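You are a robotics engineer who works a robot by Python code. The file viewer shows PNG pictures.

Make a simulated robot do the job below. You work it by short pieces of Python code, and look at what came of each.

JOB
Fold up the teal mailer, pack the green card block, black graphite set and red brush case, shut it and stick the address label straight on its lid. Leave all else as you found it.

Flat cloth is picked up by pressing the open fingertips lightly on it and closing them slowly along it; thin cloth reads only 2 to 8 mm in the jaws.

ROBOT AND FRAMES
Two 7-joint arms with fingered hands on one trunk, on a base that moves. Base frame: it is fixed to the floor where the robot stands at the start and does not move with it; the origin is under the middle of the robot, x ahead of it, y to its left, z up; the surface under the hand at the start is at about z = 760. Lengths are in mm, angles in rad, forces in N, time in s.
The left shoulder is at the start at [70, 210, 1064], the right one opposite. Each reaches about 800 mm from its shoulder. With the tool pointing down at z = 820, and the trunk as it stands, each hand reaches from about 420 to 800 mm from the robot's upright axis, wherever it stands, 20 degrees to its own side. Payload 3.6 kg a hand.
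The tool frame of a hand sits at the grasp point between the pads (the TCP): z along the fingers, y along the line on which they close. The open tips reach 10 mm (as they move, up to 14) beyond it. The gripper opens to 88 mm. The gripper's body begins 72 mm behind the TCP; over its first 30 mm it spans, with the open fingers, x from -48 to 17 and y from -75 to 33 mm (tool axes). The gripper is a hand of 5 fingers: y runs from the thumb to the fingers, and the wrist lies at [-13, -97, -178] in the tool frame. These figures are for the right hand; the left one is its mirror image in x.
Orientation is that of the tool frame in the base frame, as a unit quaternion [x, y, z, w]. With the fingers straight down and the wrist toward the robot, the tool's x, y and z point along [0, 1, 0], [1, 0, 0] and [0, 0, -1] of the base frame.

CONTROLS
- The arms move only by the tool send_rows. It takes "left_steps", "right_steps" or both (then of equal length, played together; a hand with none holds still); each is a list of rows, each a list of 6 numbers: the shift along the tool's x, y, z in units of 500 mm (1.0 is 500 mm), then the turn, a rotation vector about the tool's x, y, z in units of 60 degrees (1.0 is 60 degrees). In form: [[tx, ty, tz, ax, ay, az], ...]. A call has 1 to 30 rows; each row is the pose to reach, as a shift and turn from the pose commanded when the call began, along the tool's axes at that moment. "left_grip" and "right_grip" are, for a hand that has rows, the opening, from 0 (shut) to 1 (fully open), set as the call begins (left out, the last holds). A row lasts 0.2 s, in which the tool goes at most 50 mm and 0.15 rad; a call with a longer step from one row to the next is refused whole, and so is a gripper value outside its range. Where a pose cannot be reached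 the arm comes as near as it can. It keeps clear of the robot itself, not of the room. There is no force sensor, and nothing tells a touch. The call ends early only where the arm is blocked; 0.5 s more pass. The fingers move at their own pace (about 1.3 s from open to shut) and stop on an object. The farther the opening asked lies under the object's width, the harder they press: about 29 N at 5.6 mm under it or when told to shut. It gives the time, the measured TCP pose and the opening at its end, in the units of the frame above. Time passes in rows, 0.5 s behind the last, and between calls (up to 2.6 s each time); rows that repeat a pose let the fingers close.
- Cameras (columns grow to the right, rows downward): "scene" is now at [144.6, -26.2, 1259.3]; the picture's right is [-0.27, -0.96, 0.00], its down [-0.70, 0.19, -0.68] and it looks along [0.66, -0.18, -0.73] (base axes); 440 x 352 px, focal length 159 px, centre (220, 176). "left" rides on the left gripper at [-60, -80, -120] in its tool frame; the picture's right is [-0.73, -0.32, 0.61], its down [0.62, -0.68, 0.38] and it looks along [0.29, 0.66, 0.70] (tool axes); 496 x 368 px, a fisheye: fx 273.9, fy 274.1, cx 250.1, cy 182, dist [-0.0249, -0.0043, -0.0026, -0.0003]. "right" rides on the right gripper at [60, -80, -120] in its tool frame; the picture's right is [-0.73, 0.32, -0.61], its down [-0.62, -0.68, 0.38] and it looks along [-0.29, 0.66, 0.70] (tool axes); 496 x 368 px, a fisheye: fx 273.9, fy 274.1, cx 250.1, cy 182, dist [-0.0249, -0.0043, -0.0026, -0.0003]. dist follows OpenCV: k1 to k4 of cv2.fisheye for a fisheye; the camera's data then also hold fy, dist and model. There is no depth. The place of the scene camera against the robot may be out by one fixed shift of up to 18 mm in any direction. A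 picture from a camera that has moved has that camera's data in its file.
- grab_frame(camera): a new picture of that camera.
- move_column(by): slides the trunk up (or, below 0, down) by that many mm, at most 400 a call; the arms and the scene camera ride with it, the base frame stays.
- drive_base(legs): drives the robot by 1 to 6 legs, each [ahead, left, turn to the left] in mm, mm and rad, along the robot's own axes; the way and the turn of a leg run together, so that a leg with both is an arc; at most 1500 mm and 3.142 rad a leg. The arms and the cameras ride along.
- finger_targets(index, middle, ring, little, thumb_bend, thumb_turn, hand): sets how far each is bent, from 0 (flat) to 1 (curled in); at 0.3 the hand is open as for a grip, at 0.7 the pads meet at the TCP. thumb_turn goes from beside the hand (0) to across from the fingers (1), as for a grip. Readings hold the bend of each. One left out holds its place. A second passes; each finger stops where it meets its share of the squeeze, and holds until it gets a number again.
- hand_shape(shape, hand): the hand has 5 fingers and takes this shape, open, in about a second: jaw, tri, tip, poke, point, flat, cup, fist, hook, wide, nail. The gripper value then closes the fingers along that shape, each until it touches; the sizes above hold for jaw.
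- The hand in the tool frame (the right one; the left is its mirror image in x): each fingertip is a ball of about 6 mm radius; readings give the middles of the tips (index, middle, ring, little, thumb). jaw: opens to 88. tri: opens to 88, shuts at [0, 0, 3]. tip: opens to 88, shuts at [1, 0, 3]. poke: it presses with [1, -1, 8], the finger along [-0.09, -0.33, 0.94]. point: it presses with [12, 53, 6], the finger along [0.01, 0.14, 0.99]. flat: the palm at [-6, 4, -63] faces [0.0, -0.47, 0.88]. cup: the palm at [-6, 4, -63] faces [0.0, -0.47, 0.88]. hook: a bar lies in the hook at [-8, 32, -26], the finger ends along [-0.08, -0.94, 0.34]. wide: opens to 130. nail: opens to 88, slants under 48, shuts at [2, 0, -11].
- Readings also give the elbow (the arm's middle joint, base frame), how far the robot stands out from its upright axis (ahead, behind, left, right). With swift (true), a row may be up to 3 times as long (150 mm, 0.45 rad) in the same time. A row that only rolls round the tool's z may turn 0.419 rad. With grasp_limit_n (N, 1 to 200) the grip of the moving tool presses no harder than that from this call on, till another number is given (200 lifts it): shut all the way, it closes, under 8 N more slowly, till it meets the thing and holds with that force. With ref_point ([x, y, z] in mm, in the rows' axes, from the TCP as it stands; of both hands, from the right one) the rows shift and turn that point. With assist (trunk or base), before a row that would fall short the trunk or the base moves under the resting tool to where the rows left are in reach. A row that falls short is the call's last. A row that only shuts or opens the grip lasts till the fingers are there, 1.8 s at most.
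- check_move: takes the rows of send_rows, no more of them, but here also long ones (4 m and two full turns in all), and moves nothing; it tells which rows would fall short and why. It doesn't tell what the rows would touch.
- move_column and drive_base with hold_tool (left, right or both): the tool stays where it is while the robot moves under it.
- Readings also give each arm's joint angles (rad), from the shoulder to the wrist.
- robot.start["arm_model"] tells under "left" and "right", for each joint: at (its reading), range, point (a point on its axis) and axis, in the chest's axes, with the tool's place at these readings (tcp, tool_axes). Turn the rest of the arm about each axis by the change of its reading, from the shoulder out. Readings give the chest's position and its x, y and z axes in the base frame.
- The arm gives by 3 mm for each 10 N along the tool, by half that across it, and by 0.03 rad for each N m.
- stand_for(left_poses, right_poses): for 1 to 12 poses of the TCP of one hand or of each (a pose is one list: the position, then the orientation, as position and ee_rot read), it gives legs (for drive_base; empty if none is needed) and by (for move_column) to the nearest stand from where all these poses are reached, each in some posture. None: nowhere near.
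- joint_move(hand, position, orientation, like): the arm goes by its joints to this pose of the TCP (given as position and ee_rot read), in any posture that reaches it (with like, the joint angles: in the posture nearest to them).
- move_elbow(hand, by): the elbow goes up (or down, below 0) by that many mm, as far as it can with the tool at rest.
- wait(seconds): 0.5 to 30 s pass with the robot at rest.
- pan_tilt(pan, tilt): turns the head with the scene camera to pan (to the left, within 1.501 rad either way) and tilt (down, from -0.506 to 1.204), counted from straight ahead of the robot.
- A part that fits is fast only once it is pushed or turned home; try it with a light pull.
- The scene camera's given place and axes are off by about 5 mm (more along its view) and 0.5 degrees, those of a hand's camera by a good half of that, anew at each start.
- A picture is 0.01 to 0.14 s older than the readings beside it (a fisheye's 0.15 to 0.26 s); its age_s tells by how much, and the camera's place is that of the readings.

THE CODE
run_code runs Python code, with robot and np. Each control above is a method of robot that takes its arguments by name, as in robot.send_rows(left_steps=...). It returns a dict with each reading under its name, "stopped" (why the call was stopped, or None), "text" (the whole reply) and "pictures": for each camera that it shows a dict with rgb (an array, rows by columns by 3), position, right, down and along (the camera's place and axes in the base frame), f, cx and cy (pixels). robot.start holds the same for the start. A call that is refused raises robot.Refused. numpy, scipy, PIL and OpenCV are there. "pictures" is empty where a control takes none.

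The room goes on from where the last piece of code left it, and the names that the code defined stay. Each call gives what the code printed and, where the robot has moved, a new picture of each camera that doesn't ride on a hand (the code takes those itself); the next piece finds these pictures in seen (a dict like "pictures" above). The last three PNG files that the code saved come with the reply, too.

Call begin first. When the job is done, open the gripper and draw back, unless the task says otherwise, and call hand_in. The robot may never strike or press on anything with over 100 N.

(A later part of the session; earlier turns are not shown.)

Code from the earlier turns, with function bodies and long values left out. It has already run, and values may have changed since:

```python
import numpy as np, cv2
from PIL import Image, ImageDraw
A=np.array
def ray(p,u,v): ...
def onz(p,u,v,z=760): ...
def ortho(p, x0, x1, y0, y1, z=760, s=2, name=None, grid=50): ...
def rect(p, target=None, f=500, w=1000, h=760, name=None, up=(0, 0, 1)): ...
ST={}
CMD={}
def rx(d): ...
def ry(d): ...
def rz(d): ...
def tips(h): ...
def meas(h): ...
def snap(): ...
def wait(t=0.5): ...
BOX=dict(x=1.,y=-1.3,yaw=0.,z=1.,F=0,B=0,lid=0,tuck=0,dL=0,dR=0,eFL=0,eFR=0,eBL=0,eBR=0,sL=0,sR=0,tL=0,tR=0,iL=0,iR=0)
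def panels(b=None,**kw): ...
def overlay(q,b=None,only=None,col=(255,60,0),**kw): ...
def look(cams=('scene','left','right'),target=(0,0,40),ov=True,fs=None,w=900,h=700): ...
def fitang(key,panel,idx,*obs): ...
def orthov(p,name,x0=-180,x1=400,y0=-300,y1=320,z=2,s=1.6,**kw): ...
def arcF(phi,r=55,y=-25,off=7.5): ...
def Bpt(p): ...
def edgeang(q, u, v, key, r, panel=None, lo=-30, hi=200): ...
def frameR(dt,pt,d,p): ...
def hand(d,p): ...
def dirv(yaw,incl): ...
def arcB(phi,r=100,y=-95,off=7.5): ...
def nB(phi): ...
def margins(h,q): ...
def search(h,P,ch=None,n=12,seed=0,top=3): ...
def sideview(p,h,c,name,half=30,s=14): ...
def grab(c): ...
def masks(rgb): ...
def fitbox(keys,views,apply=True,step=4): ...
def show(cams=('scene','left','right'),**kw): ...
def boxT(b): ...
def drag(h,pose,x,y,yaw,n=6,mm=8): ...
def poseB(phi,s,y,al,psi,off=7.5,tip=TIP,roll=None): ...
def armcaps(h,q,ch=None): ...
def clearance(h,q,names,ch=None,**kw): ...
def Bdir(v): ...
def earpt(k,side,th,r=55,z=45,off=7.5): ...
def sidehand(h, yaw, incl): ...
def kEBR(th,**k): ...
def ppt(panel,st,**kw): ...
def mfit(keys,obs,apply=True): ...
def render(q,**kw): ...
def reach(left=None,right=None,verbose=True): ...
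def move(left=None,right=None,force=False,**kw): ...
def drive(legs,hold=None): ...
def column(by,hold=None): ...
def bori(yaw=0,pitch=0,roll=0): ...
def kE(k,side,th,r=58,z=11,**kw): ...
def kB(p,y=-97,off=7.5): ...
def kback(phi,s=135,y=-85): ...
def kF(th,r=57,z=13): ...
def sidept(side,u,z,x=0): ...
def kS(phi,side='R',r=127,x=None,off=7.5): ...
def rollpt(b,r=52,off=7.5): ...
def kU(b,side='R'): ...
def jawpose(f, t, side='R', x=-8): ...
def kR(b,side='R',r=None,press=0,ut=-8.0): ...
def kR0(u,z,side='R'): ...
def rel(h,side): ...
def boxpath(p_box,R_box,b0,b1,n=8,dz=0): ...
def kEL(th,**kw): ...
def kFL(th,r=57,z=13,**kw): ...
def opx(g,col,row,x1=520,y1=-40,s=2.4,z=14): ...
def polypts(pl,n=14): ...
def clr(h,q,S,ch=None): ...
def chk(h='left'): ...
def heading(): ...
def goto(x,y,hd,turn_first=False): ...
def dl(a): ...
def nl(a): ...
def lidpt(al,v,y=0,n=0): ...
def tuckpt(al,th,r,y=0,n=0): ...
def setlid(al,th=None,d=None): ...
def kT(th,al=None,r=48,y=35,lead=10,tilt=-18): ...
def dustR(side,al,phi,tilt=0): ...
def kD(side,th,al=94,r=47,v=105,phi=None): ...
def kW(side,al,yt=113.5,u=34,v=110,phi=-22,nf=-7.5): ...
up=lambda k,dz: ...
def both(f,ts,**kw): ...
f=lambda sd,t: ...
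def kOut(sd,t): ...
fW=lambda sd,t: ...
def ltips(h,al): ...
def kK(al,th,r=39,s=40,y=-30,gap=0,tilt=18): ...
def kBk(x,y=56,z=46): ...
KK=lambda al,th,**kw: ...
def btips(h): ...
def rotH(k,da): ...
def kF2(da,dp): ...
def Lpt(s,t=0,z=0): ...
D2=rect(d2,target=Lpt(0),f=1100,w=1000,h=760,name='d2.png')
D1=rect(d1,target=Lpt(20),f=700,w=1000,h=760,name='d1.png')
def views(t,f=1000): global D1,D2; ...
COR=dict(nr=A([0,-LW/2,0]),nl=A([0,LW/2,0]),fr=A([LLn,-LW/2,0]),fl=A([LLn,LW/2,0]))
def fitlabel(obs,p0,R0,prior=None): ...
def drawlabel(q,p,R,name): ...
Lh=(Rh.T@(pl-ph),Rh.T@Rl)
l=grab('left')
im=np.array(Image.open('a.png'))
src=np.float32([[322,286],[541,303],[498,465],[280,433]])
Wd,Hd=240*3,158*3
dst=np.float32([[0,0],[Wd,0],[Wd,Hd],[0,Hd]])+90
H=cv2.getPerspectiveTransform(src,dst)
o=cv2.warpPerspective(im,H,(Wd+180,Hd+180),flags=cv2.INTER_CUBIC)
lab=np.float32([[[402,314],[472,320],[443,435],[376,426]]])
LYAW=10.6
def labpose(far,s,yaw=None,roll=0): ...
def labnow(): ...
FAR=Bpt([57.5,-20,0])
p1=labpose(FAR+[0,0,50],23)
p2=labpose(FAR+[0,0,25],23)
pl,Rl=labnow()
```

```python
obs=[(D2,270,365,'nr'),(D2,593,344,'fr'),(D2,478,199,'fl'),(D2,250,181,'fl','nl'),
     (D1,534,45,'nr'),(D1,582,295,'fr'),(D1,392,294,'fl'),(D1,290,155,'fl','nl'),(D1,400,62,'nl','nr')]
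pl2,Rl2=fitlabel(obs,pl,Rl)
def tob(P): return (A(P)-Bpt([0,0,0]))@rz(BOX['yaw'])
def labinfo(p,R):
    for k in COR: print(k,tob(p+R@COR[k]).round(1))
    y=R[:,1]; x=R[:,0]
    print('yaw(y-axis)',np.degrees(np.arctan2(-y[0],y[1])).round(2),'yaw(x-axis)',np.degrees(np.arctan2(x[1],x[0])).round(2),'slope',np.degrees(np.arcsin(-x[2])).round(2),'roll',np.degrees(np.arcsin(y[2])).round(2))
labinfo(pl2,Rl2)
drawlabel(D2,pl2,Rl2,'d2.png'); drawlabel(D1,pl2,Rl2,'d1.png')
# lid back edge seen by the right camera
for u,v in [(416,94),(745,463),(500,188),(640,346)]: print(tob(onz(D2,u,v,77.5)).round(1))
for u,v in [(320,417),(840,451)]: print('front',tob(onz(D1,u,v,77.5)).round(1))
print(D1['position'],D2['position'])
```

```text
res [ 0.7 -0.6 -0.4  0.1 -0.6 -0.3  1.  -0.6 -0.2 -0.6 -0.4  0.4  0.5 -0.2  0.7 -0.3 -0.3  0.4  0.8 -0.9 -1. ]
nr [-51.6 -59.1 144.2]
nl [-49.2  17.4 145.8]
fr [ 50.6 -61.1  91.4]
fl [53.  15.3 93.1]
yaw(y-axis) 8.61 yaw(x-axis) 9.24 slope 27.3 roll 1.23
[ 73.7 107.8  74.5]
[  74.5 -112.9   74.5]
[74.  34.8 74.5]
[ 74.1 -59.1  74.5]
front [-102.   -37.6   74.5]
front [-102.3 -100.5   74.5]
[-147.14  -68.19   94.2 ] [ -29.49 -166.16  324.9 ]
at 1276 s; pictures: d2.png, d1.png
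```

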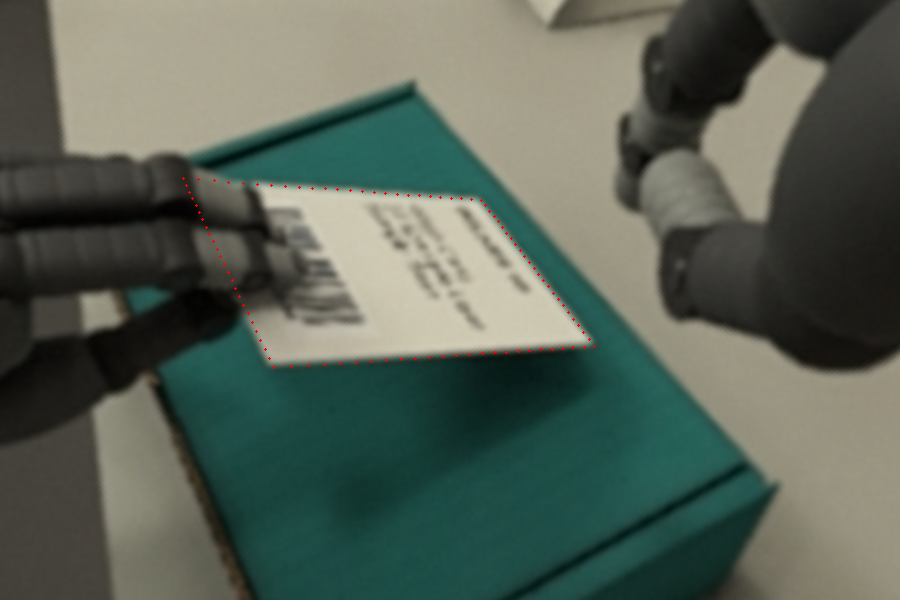

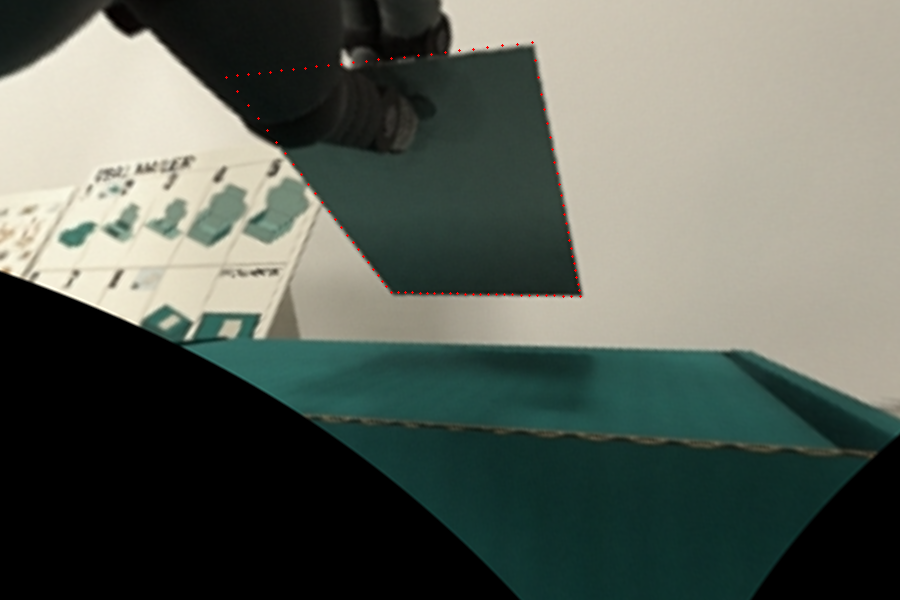

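```python
ph,Rh=meas('left')[:2]
Lh_old=Lh
Lh=(Rh.T@(pl2-ph),Rh.T@Rl2)
FAR=Bpt([56.5,-20,0]); FAR[2]=77.1
p3=labpose(FAR+[0,0,8],24,yaw=10.6)
move(left=p3,mm=6,rad=0.03)
wait(0.5)
views(Bpt([20,-20,90]),f=900)
pl,Rl=labnow(); labinfo(pl,Rl)
drawlabel(D2,pl,Rl,'d2.png'); drawlabel(D1,pl,Rl,'d1.png')
print(btips('left'))
```

```text
left p [-23.93  12.69 126.8 ] err [-1.09 -1.78 -0.4 ] rot err 0.006 w 0.0 q [0.36, -0.021, -1.18, 1.365, -1.73, -1.25, 1.742]
nr [-49.7 -60.2 128.7]
nl [-50.2  16.3 128.5]
fr [ 55.3 -59.5  81.7]
fl [54.7 17.  81.5]
yaw(y-axis) 10.81 yaw(x-axis) 10.77 slope 24.12 roll -0.09
[[-36.1 -28.9 128. ]
 [-37.7 -13.5 126.7]
 [-40.3 -22.  120.9]]
at 1277 s; pictures: scene, d2.png, d1.png
```

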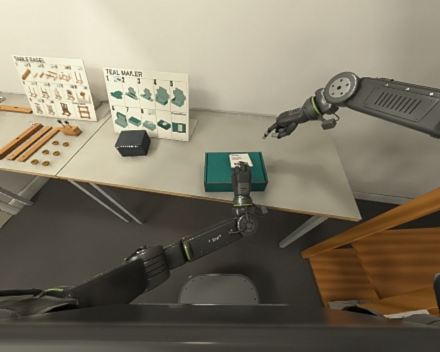

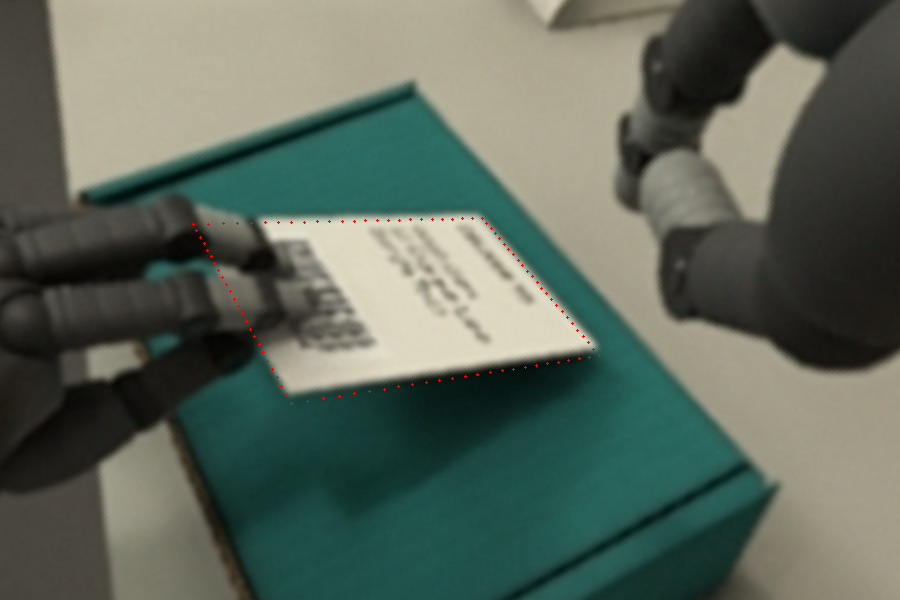

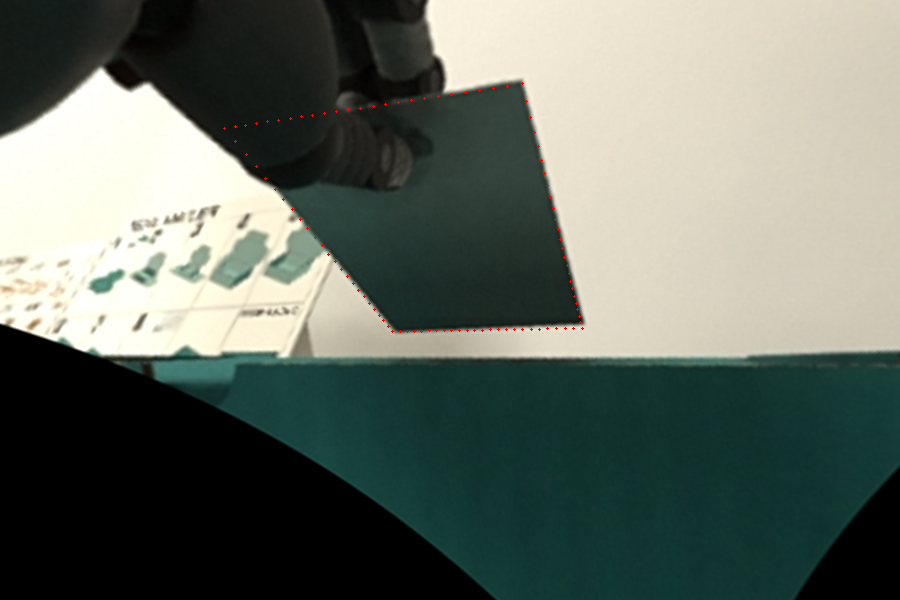

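```python
obs=[(D2,288,395,'nr'),(D2,598,349,'fr'),(D2,484,214,'fl'),(D2,262,216,'fl','nl'),
     (D1,523,80,'nr'),(D1,584,324,'fr'),(D1,394,331,'fl'),(D1,290,203,'fl','nl'),(D1,440,93,'nl','nr')]
pl2,Rl2=fitlabel(obs,pl,Rl); labinfo(pl2,Rl2)
print(tob(D1['position']))
def onbx(q,u,v,x):
    o=tob(q['position']); d=ray(q,u,v)@rz(BOX['yaw']); return o+d*(x-o[0])/d[0]
for u,v,x in [(394,331,55),(584,324,55),(394,358,74),(584,358,74),(394,364,-79),(584,365,-79)]: print(onbx(D1,u,v,x).round(1))
d1=grab('left'); E1=rect(d1,target=Bpt([55,-20,78]),f=1800,w=900,h=400,name='d1.png')
d2=grab('right'); O=ortho(d2,-20,140,-60,110,z=84,s=5,name='d2.png',grid=20)
```

```text
res [ 0.7 -0.4 -0.3  0.6 -1.1 -0.4  0.  -0.3 -0.3 -0.4 -0.5  0.8  0.3 -0.2  0.8 -0.1 -0.2  0.3  0.9 -0.3 -0.4]
nr [-49.  -59.3 130.2]
nl [-49.1  17.2 129.7]
fr [ 55.9 -59.4  83. ]
fl [55.8 17.1 82.5]
yaw(y-axis) 10.48 yaw(x-axis) 10.31 slope 24.24 roll -0.38
[-170.69  -85.55   70.4 ]
[55.  16.4 81.6]
[ 55.  -60.4  83. ]
[74.  24.8 70.5]
[ 74.  -57.9  70.5]
[-79.  -44.2  69.5]
[-79.  -75.2  69.4]
at 1277 s; pictures: d1.png, d2.png
```

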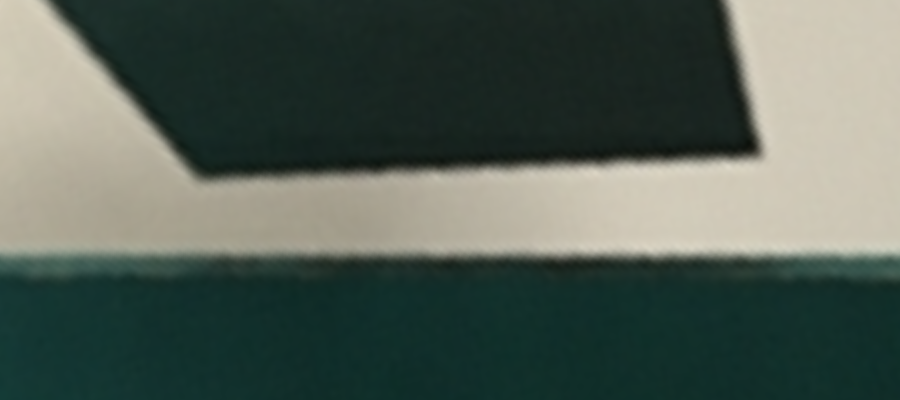

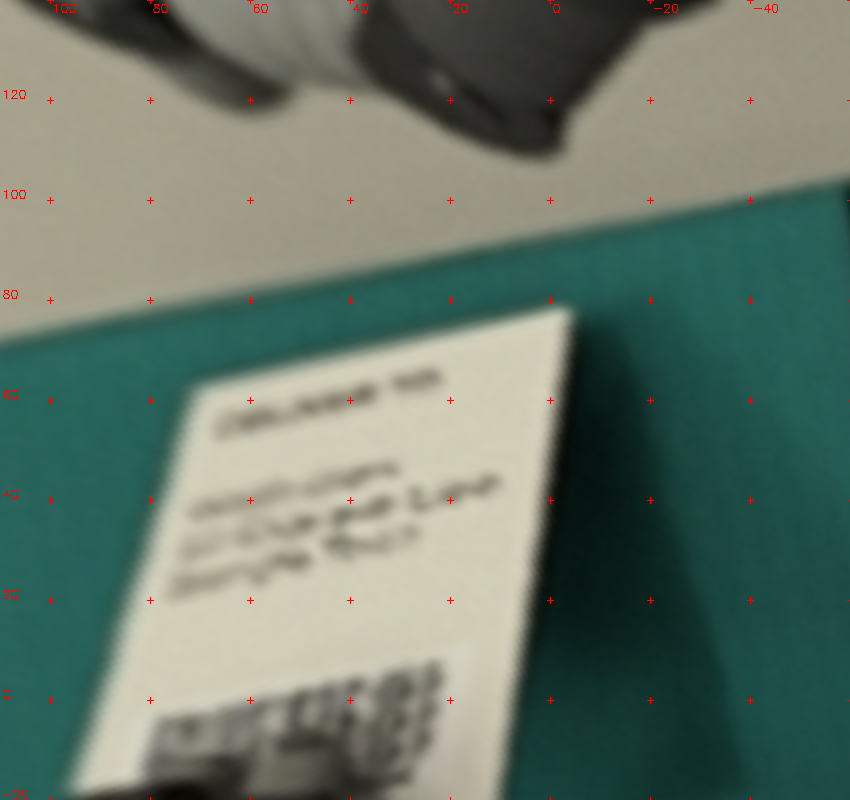

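```python
ph,Rh=meas('left')[:2]
Lh=(Rh.T@(pl2-ph),Rh.T@Rl2)
pc,Rc=CMD['left']
F0=pl2+Rl2@[115,0,0]
dR=rz(BOX['yaw'])@rx(1.0)@rz(-BOX['yaw'])
pn=F0+dR@(pc-F0)+Bdir([1,0,-12]); Rn=dR@Rc
move(left=(pn,Rn),mm=3,rad=0.03)
wait(0.5)
views(Bpt([20,-20,90]),f=900)
pl,Rl=labnow(); labinfo(pl,Rl)
drawlabel(D2,pl,Rl,'d2.png'); drawlabel(D1,pl,Rl,'d1.png')
print(btips('left'))
```

```text
left p [-21.2   12.72 113.4 ] err [ 0.52 -1.21 -1.82] rot err 0.002 w 0.0 q [0.363, -0.028, -1.187, 1.314, -1.742, -1.257, 1.772]
nr [-46.3 -59.8 116. ]
nl [-46.3  16.7 116.9]
fr [ 58.6 -59.2  68.9]
fl [58.6 17.3 69.9]
yaw(y-axis) 10.42 yaw(x-axis) 10.73 slope 24.14 roll 0.71
[[-33.5 -29.4 114.3]
 [-35.  -16.7 113.4]
 [-37.  -21.9 106.1]]
at 1280 s; pictures: scene, d2.png, d1.png
```

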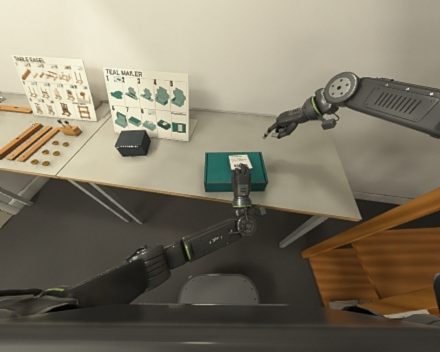

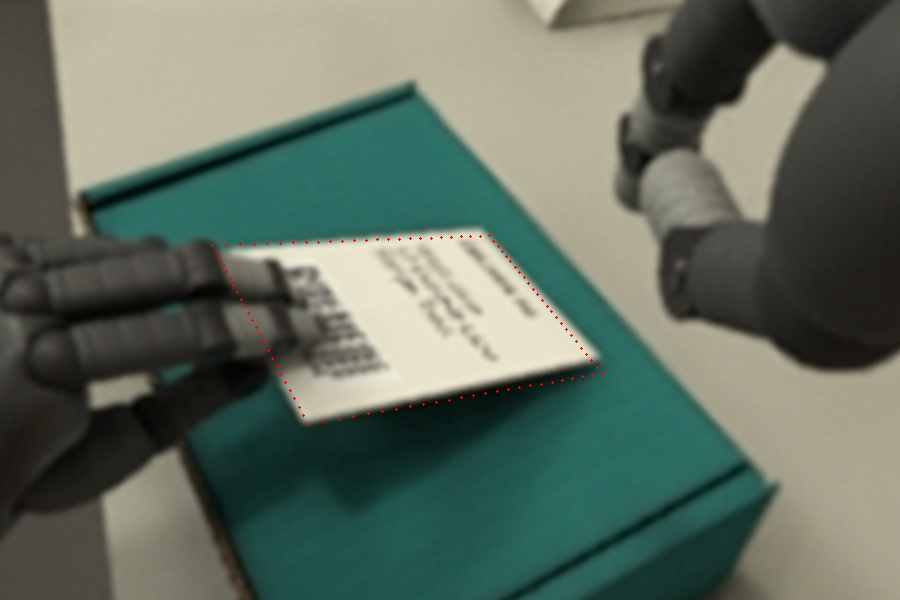

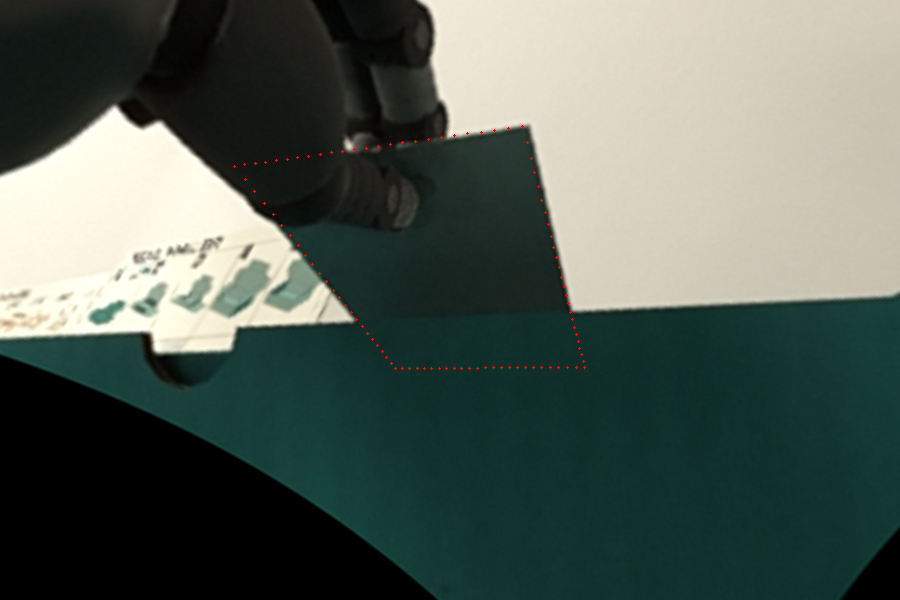

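```python
d2=grab('right'); O=ortho(d2,-20,140,-60,110,z=76,s=5,name='d2.png',grid=20)
for u,v in [(600,357),(485,229)]: print(tob(onz(D2,u,v,76)).round(1))
pr,Rr=meas('right')[:2]
print(((tips('right')-pr)@Rr).round(1))
TIP=A([12.2,57.4,-1.3])
for yaw,pit in [(65,0),(65,-12),(80,0),(80,-12),(90,-10)]:
    R=bori(yaw,pit); p=Bpt([47,-20,84])-R@TIP
    t=tob(p+((tips('right')-pr)@Rr)@R.T)
    print(yaw,pit,t.round(0).tolist(), 'cam',tob(p+R@[60,-80,-120]).round(0))
    try: print(reach(right=[(p+[0,0,40],R),(p,R)]))
    except Exception as e: print('E',str(e)[:200])
```

```text
[ 59.9 -55.4  73. ]
[57.3 18.6 73. ]
[[ 12.2  53.   -0.2]
 [ -7.5  -6.1 -48.5]
 [-21.6  -7.5 -53.7]
 [-31.3  -9.3 -55.5]
 [ 15.5  26.2 -23.5]]
65 0 [[45.0, -24.0, 83.0], [38.0, -86.0, 131.0], [50.0, -93.0, 136.0], [58.0, -99.0, 138.0], [31.0, -47.0, 106.0]] cam [ -54. -124.  203.]
True
65 -12 [[45.0, -24.0, 84.0], [43.0, -76.0, 143.0], [55.0, -82.0, 149.0], [64.0, -87.0, 151.0], [33.0, -42.0, 112.0]] cam [-43. -99. 229.]
True
80 0 [[46.0, -24.0, 83.0], [55.0, -86.0, 131.0], [69.0, -90.0, 136.0], [78.0, -93.0, 138.0], [38.0, -50.0, 106.0]] cam [ -24. -147.  203.]
True
80 -12 [[46.0, -24.0, 84.0], [57.0, -75.0, 143.0], [71.0, -78.0, 149.0], [80.0, -81.0, 151.0], [39.0, -45.0, 112.0]] cam [ -19. -120.  229.]
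True
90 -10 [[47.0, -25.0, 84.0], [67.0, -74.0, 142.0], [81.0, -75.0, 147.0], [90.0, -76.0, 149.0], [44.0, -47.0, 111.0]] cam [  -1. -135.  225.]
True
at 1280 s; pictures: scene, d2.png
```

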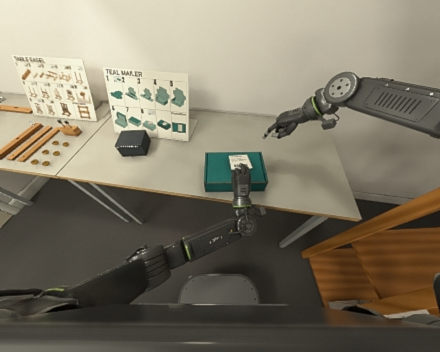

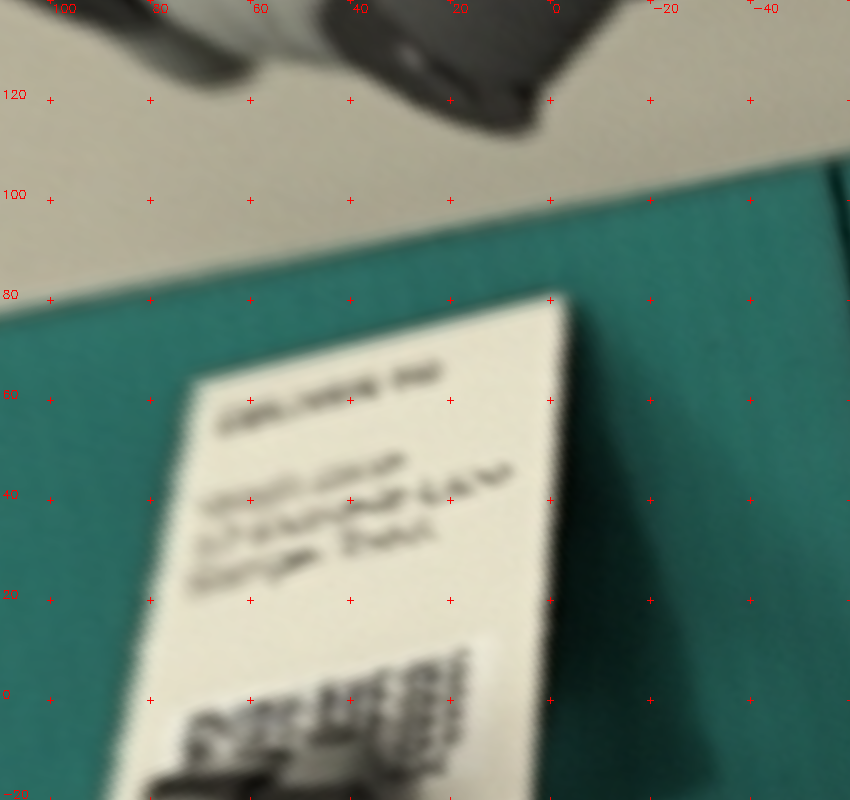

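```python
obs=[(D2,305,423,'nr'),(D2,600,357,'fr'),(D2,485,229,'fl'),(D2,232,249,'fl','nl'),
     (D1,530,125,'nr'),(D1,572,310,'fr','nr'),(D1,354,320,'fl','nl'),(D1,290,240,'fl','nl'),(D1,445,137,'nl','nr')]
pl2,Rl2=fitlabel(obs,pl,Rl); labinfo(pl2,Rl2)
d2=grab('right'); E2=rect(d2,target=Bpt([50,-30,74]),f=2200,w=900,h=700,name='d2.png')
s=grab('scene'); S=rect(s,target=Bpt([10,-10,80]),f=1800,w=900,h=700,name='d1.png')
```

```text
res [ 0.5 -0.7 -0.4  0.8 -1.1 -0.3 -0.3  0.3  0.2 -0.5 -0.6  0.9  0.5 -1.2  0.4 -0.1 -0.5]
nr [-46.6 -60.5 116.4]
nl [-49.3  16.  115.6]
fr [ 60.1 -57.1  73.6]
fl [57.3 19.3 72.7]
yaw(y-axis) 12.45 yaw(x-axis) 12.2 slope 21.87 roll -0.62
at 1280 s; pictures: d2.png, d1.png
```

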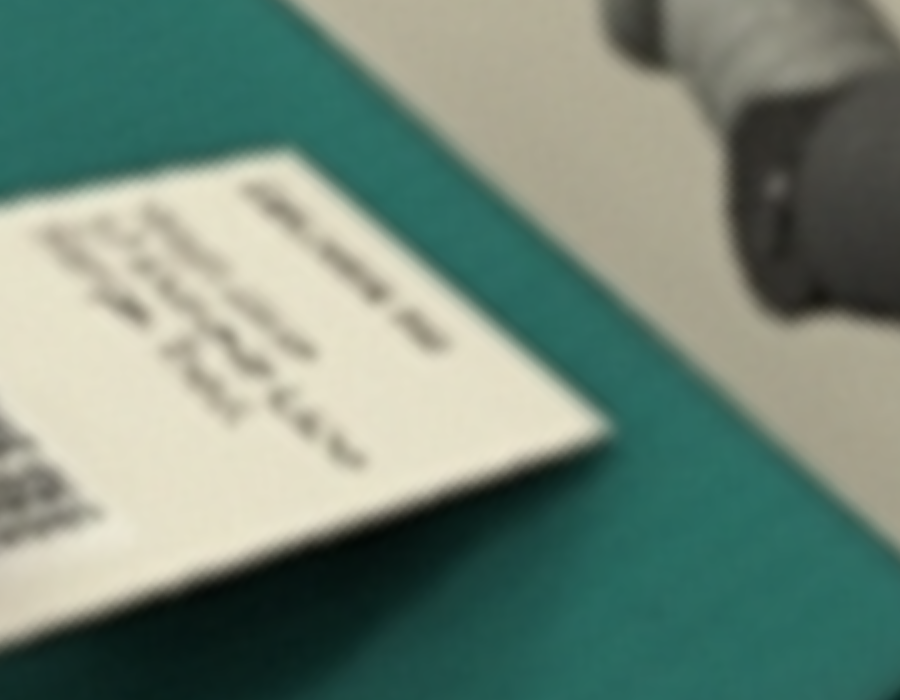

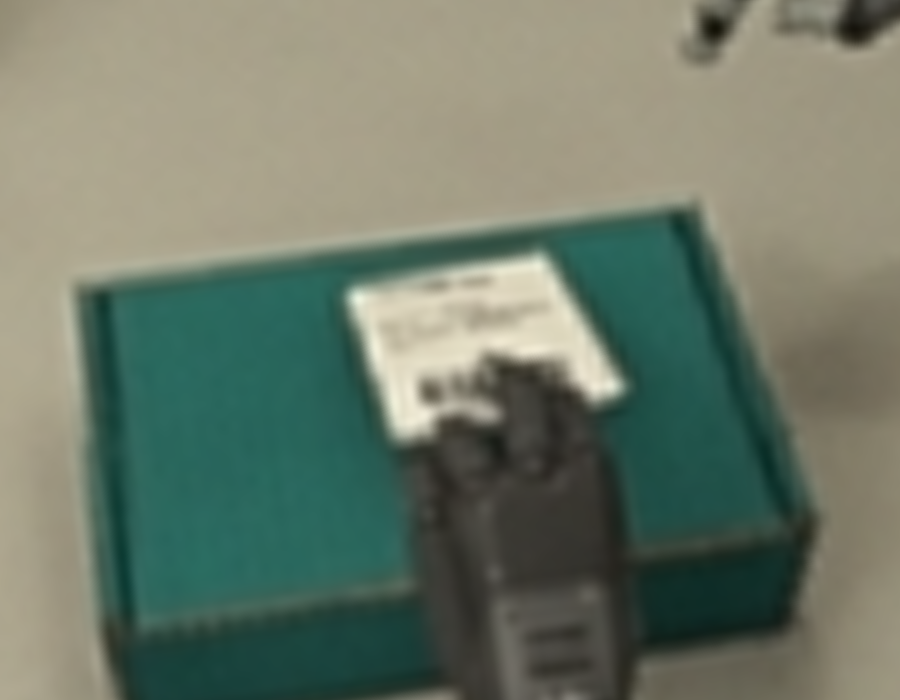

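```python
ph,Rh=meas('left')[:2]
Lh=(Rh.T@(pl2-ph),Rh.T@Rl2)
pc,Rc=CMD['left']
F0=pl2+Rl2@[115,0,0]
dR=rz(-1.7)@rz(BOX['yaw'])@rx(0.8)@rz(-BOX['yaw'])
pn=F0+dR@(pc-F0); Rn=dR@Rc
move(left=(pn,Rn),mm=1.5,rad=0.01)
wait(0.5)
views(Bpt([20,-20,90]),f=900)
pl,Rl=labnow(); labinfo(pl,Rl)
drawlabel(D2,pl,Rl,'d2.png'); drawlabel(D1,pl,Rl,'d1.png')
print(btips('left'))
d2=grab('right'); O=ortho(d2,-20,140,-60,110,z=76,s=5,name='d3.png',grid=20)
```

```text
left p [-21.97  15.25 114.9 ] err [ 0.19 -0.97 -0.29] rot err 0.006 w 0.0 q [0.363, 0.003, -1.192, 1.347, -1.735, -1.229, 1.77]
nr [-48.1 -57.7 117.4]
nl [-48.5  18.8 117.4]
fr [ 58.5 -57.2  74.2]
fl [58.1 19.3 74.2]
yaw(y-axis) 10.7 yaw(x-axis) 10.69 slope 22.08 roll -0.02
[[-34.  -27.1 115.6]
 [-35.2 -14.3 114.8]
 [-37.4 -19.4 107.5]]
at 1281 s; pictures: scene, d2.png, d1.png, d3.png
```

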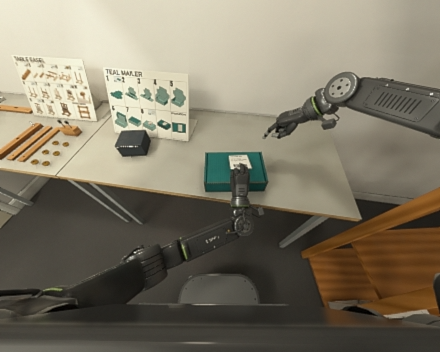

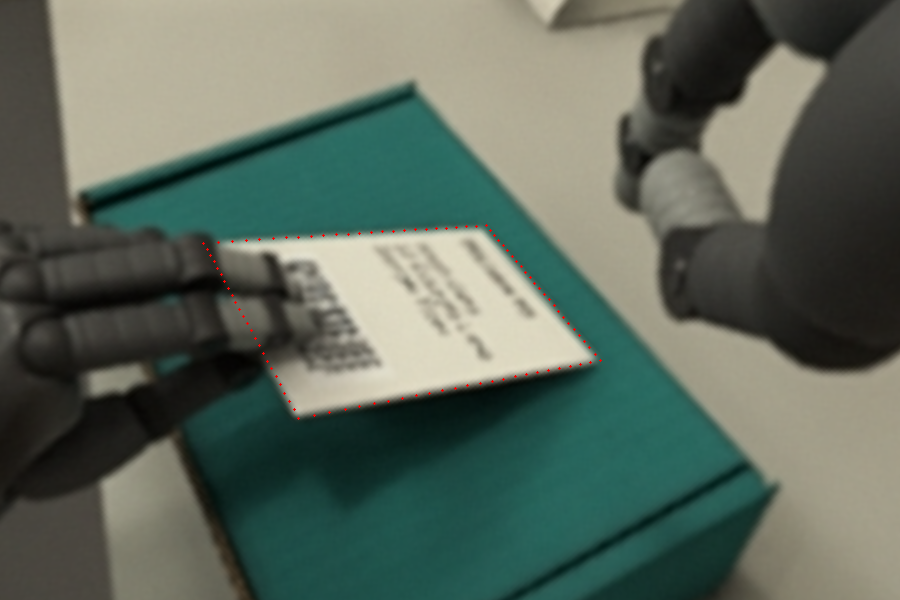

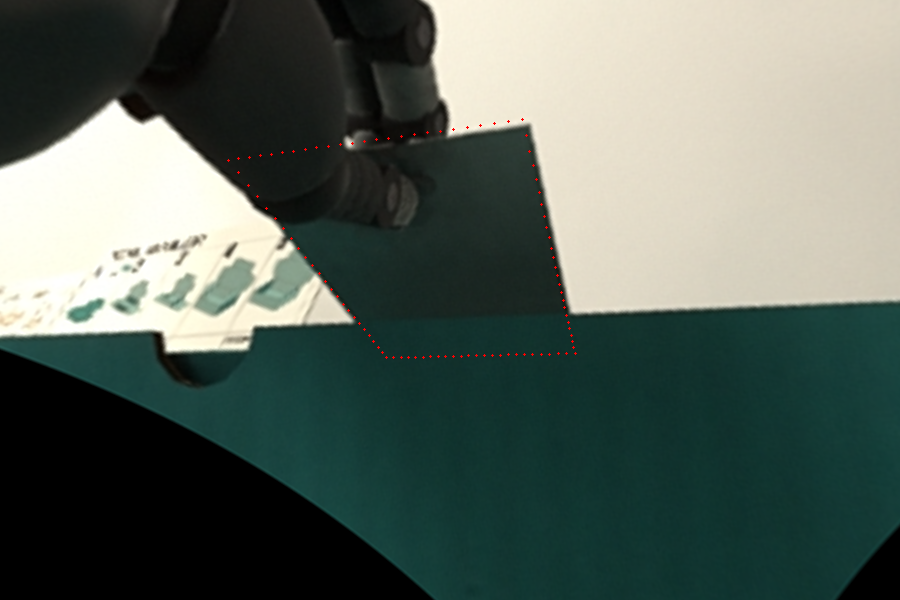

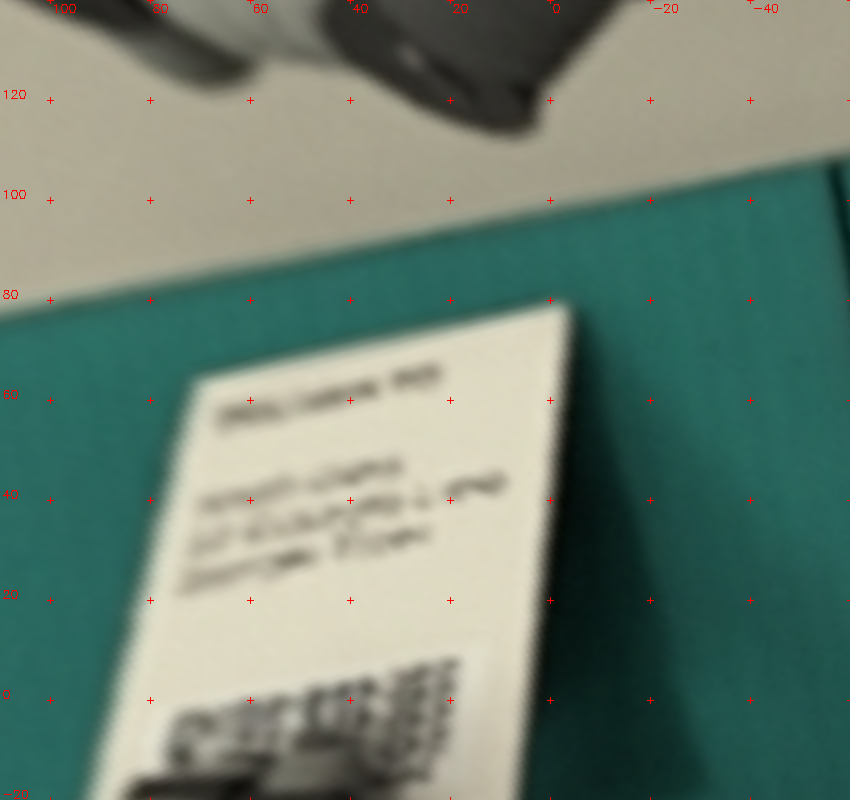

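```python
TIP=A([12.2,53,-0.2]); RP=bori(75,-10)
def tp(b,R=None):
    R=RP if R is None else R
    return (Bpt(b)-R@TIP,R)
move(right=[tp([48,-30,140]),tp([48,-20,94])],mm=18,rad=0.08)
wait(0.5)
print(btips('right'))
views(Bpt([30,-20,85]),f=900)
```

```text
right p [ 70.16 -22.3  108.4 ] err [-0.83  0.75  2.39] rot err 0.006 w 0.0 q [1.557, 0.522, -1.871, 1.154, 2.059, -0.951, -0.885]
[[ 47.  -19.2  96.3]
 [ 53.5 -72.4 154.1]
 [ 38.2 -40.  123.9]]
at 1284 s; pictures: scene, d1.png, d2.png
```

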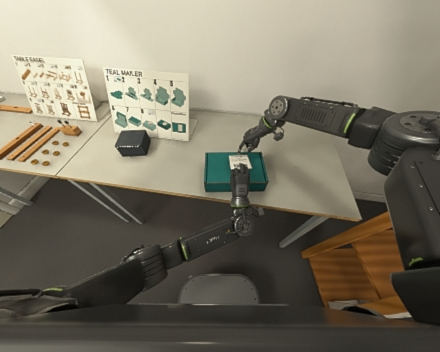

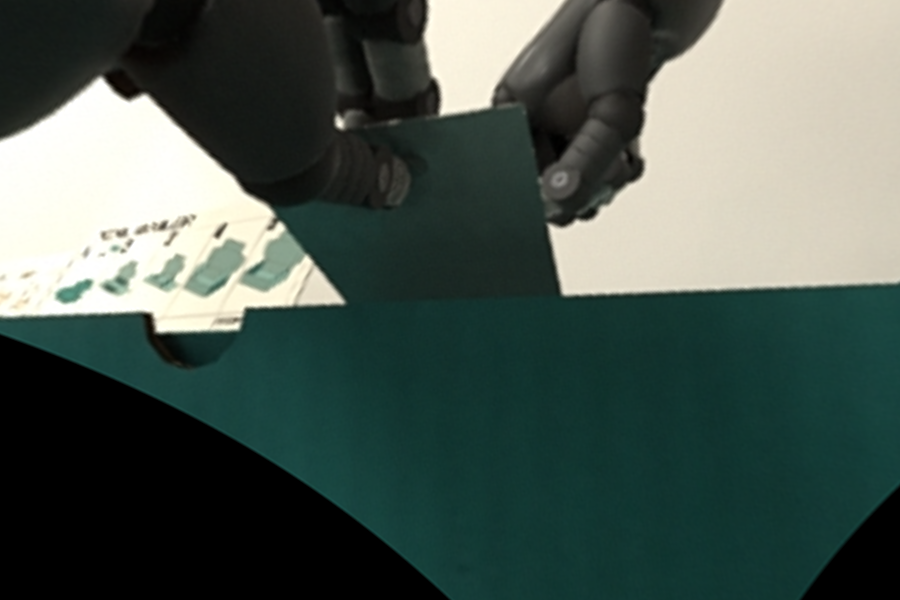

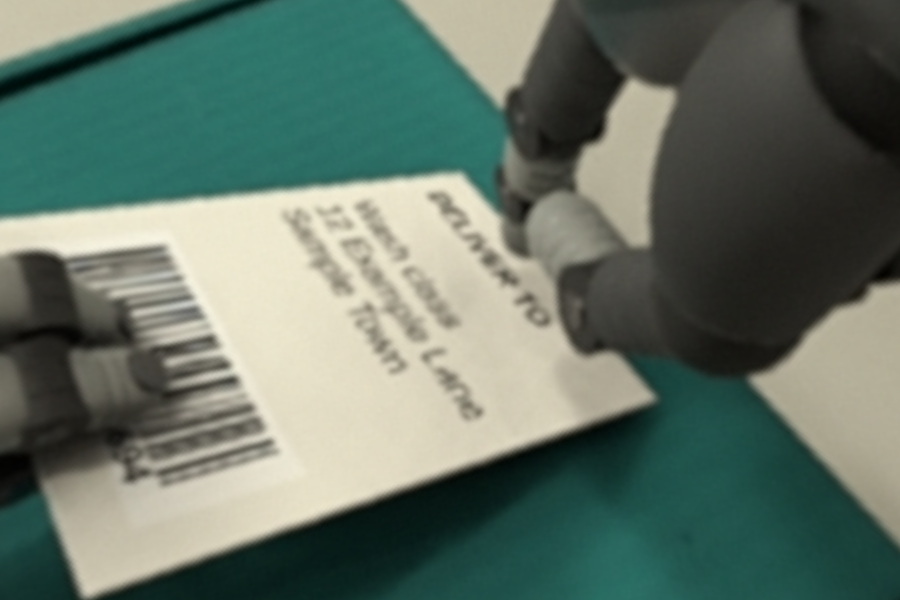

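```python
for u,v in [(461,171),(659,401),(400,0),(895,535)]: print(tob(onz(D2,u,v,76)).round(1))
for z in [88,85,83,81]:
    move(right=tp([48.5,-20,z]),mm=3,quiet=True)
    print(z,btips('right')[0],btips('left')[2])
views(Bpt([30,-20,85]),f=900)
```

```text
[56.9 19.9 73. ]
[ 58.5 -56.9  73. ]
[76.9 87.7 73. ]
[  78.9 -102.5   73. ]
88 [ 47.9 -19.7  89.2] [-38.2 -19.8 108.2]
85 [ 48.8 -21.7  85.6] [-38.2 -19.8 108.1]
83 [ 48.7 -21.1  81.9] [-38.2 -19.8 108.1]
81 [ 47.5 -20.6  81.5] [-38.3 -19.9 108.1]
at 1287 s; pictures: scene, d1.png, d2.png
```

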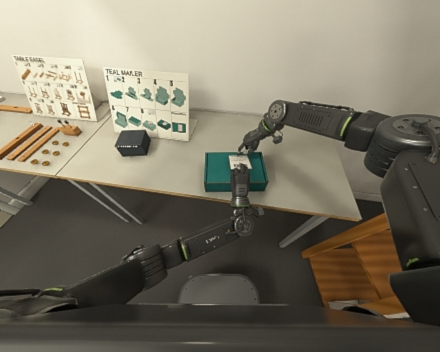

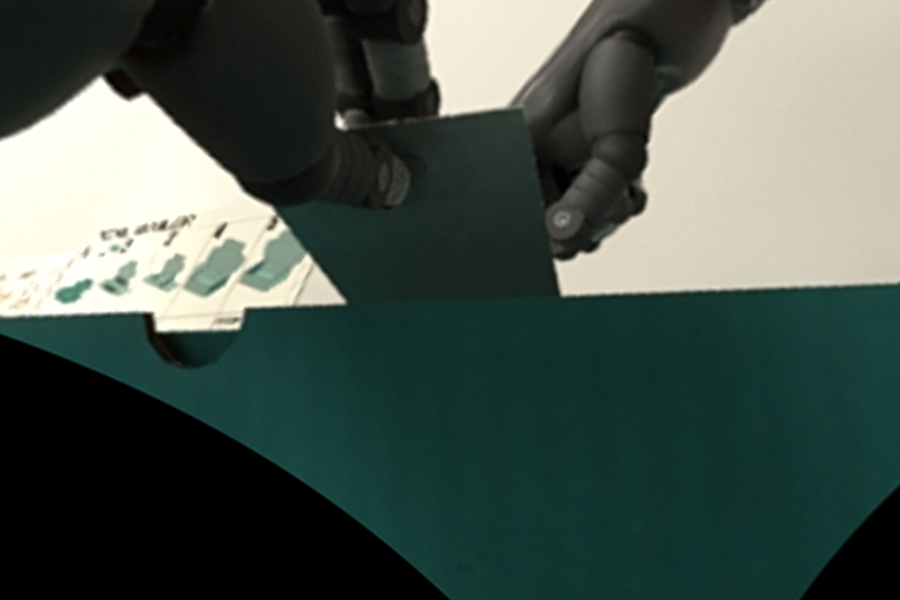

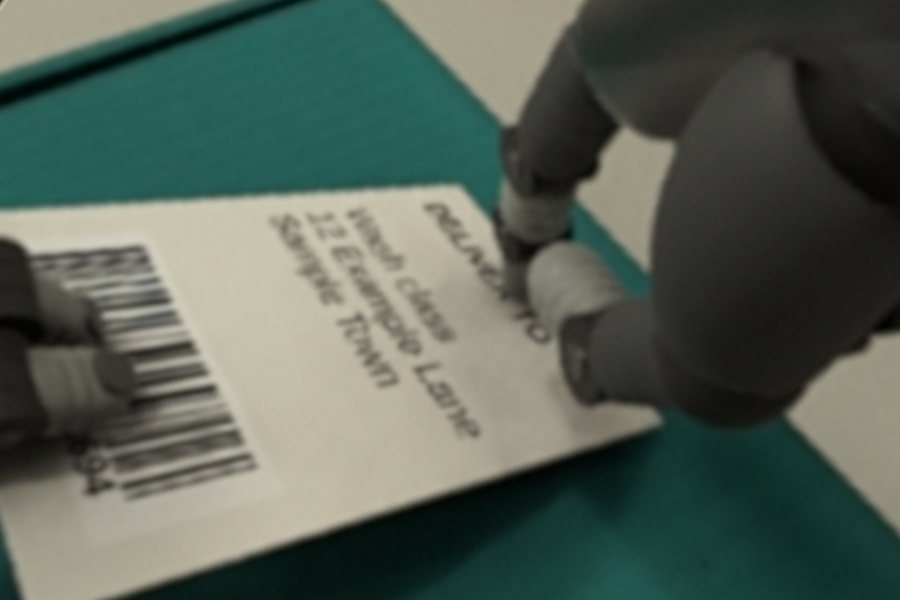

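```python
for u,v in [(461,183),(664,424),(385,0),(895,520)]: print(tob(onz(D2,u,v,76)).round(1))
for z in [79.5]:
    move(right=tp([48.5,-20,z]),mm=3)
    print(z,btips('right')[0],btips('left')[2])
d2=grab('right'); E2=rect(d2,target=Bpt([48,-20,78]),f=1800,w=900,h=700,name='d2.png')
print({k:v for k,v in ST.items() if 'bend' in k or 'finger' in k} if isinstance(ST,dict) else ST)
```

```text
[55.4 17.6 73. ]
[ 54.6 -58.9  73. ]
[75.8 94.  73. ]
[ 77.4 -95.4  73. ]
right p [ 69.9  -23.48  92.1 ] err [-1.58 -0.52  0.59] rot err 0.005 w 80.6 q [1.531, 0.513, -1.878, 1.134, 2.068, -0.925, -0.906]
79.5 [ 48.4 -19.8  81. ] [-38.4 -19.9 108.1]
{'left_bend': [0.7, 0.71, 1.0, 1.0, 0.71, 1.0], 'left_fingertips': [[-7.6, 3.9, 2.7], [5.7, 3.7, 3.1], [21.0, -4.1, -54.9], [30.8, -4.0, -59.7], [-0.9, -3.6, 0.8]], 'right_bend': [0.28, 1.0, 1.0, 1.0, 0.98, 0.87], 'right_fingertips': [[10.7, 53.7, -1.0], [-7.5, -6.1, -48.5], [-21.6, -7.5, -53.7], [-31.3, -9.3, -55.5], [15.5, 26.2, -23.5]]}
at 1288 s; pictures: scene, d2.png
```

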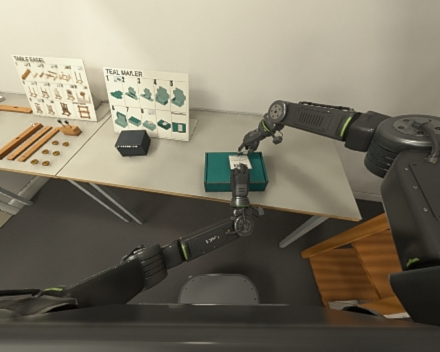

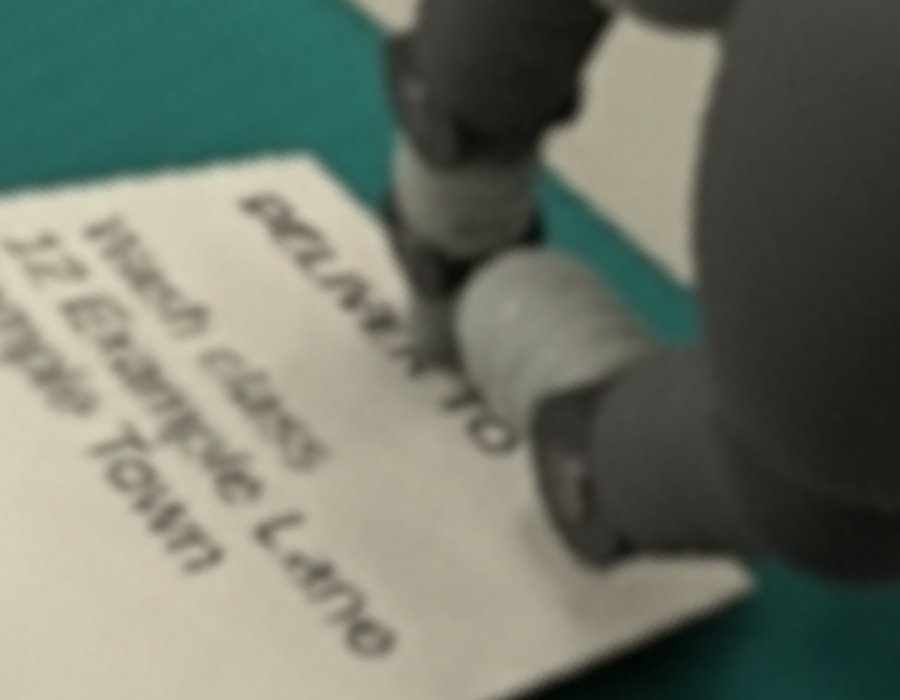

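```python
for z in (73.5,76):
    print([tob(onz(E2,u,v,z)).round(1).tolist() for u,v in [(312,155),(757,586),(350,0),(690,285)]])
O=ortho(d2,-10,130,-80,140,z=74.5,s=4,name='d3.png',grid=20)
```

```text
[[57.5, 19.4, 70.5], [57.2, -57.8, 70.5], [78.2, 40.3, 70.5], [79.2, -24.2, 70.5]]
[[56.1, 17.2, 73.0], [55.8, -58.8, 73.0], [76.5, 37.7, 73.0], [77.5, -25.7, 73.0]]
at 1288 s; pictures: d3.png
```

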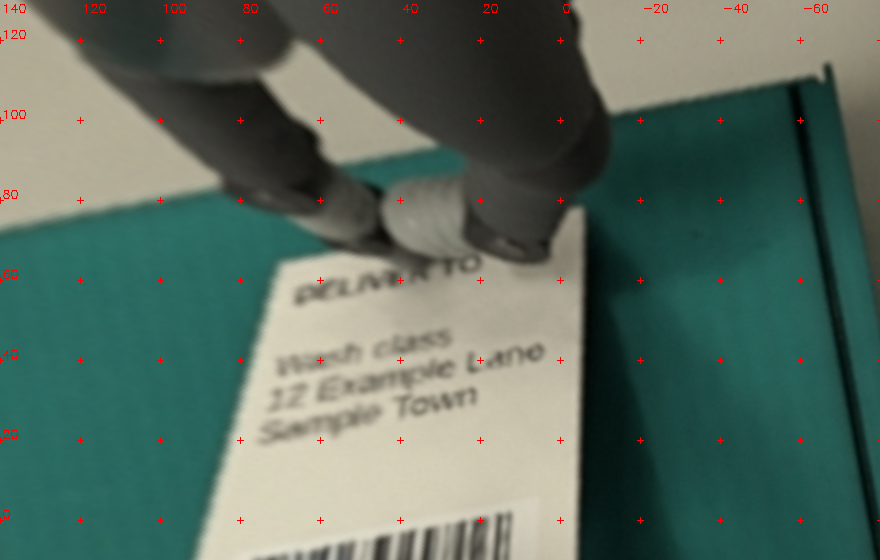

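```python
r=robot.finger_targets(index=0.5,middle=0.5,hand='left')
print(r['text'][:900])
wait(0.5)
print(btips('left'),btips('right')[0])
views(Bpt([0,-20,90]),f=700)
```

```text
time_s: 1289.4
left_position: [491.0, -368.9, 874.8]
left_ee_rot: [0.468, 0.62, 0.526, 0.347]
left_grip_width: 13.5
left_shape: fingers
left_bend: [0.54, 0.52, 1.0, 1.0, 0.72, 1.0]
left_fingertips: [[-9.5, 22.0, 3.8], [2.1, 25.3, 2.8], [21.0, -4.1, -54.9], [30.8, -4.0, -59.7], [-0.8, -4.9, 1.3]]
left_joint angles: [0.365, 0.003, -1.194, 1.349, -1.731, -1.229, 1.766]
left_elbow: [105.0, -203.0, 870.9]
right_position: [587.7, -394.9, 852.5]
right_ee_rot: [-0.025, 0.996, -0.083, 0.002]
right_grip_width: 0.0
right_shape: point
right_bend: [0.28, 1.0, 1.0, 1.0, 0.98, 0.87]
right_fingertips: [[12.3, 53.8, -0.4], [-7.5, -6.1, -48.5], [-21.6, -7.5, -53.7], [-31.3, -9.3, -55.5], [15.5, 26.2, -23.5]]
right_joint angles: [1.531, 0.515, -1.878, 1.134, 2.07, -0.925, -0.906]
right_elbow: [407.7, -659.6, 1130.1]
trunk travel left (down, up): [-689.0, 251.0]
robot x, y, heading: [-26.1, -436.0, 0.293]
s
[[-28.8 -30.7 135.7]
 [-29.2 -18.9 136.8]
 [-38.5 -19.7 107.4]] [ 46.9 -22.3  80.2]
at 1290 s; pictures: scene, d1.png, d2.png
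```

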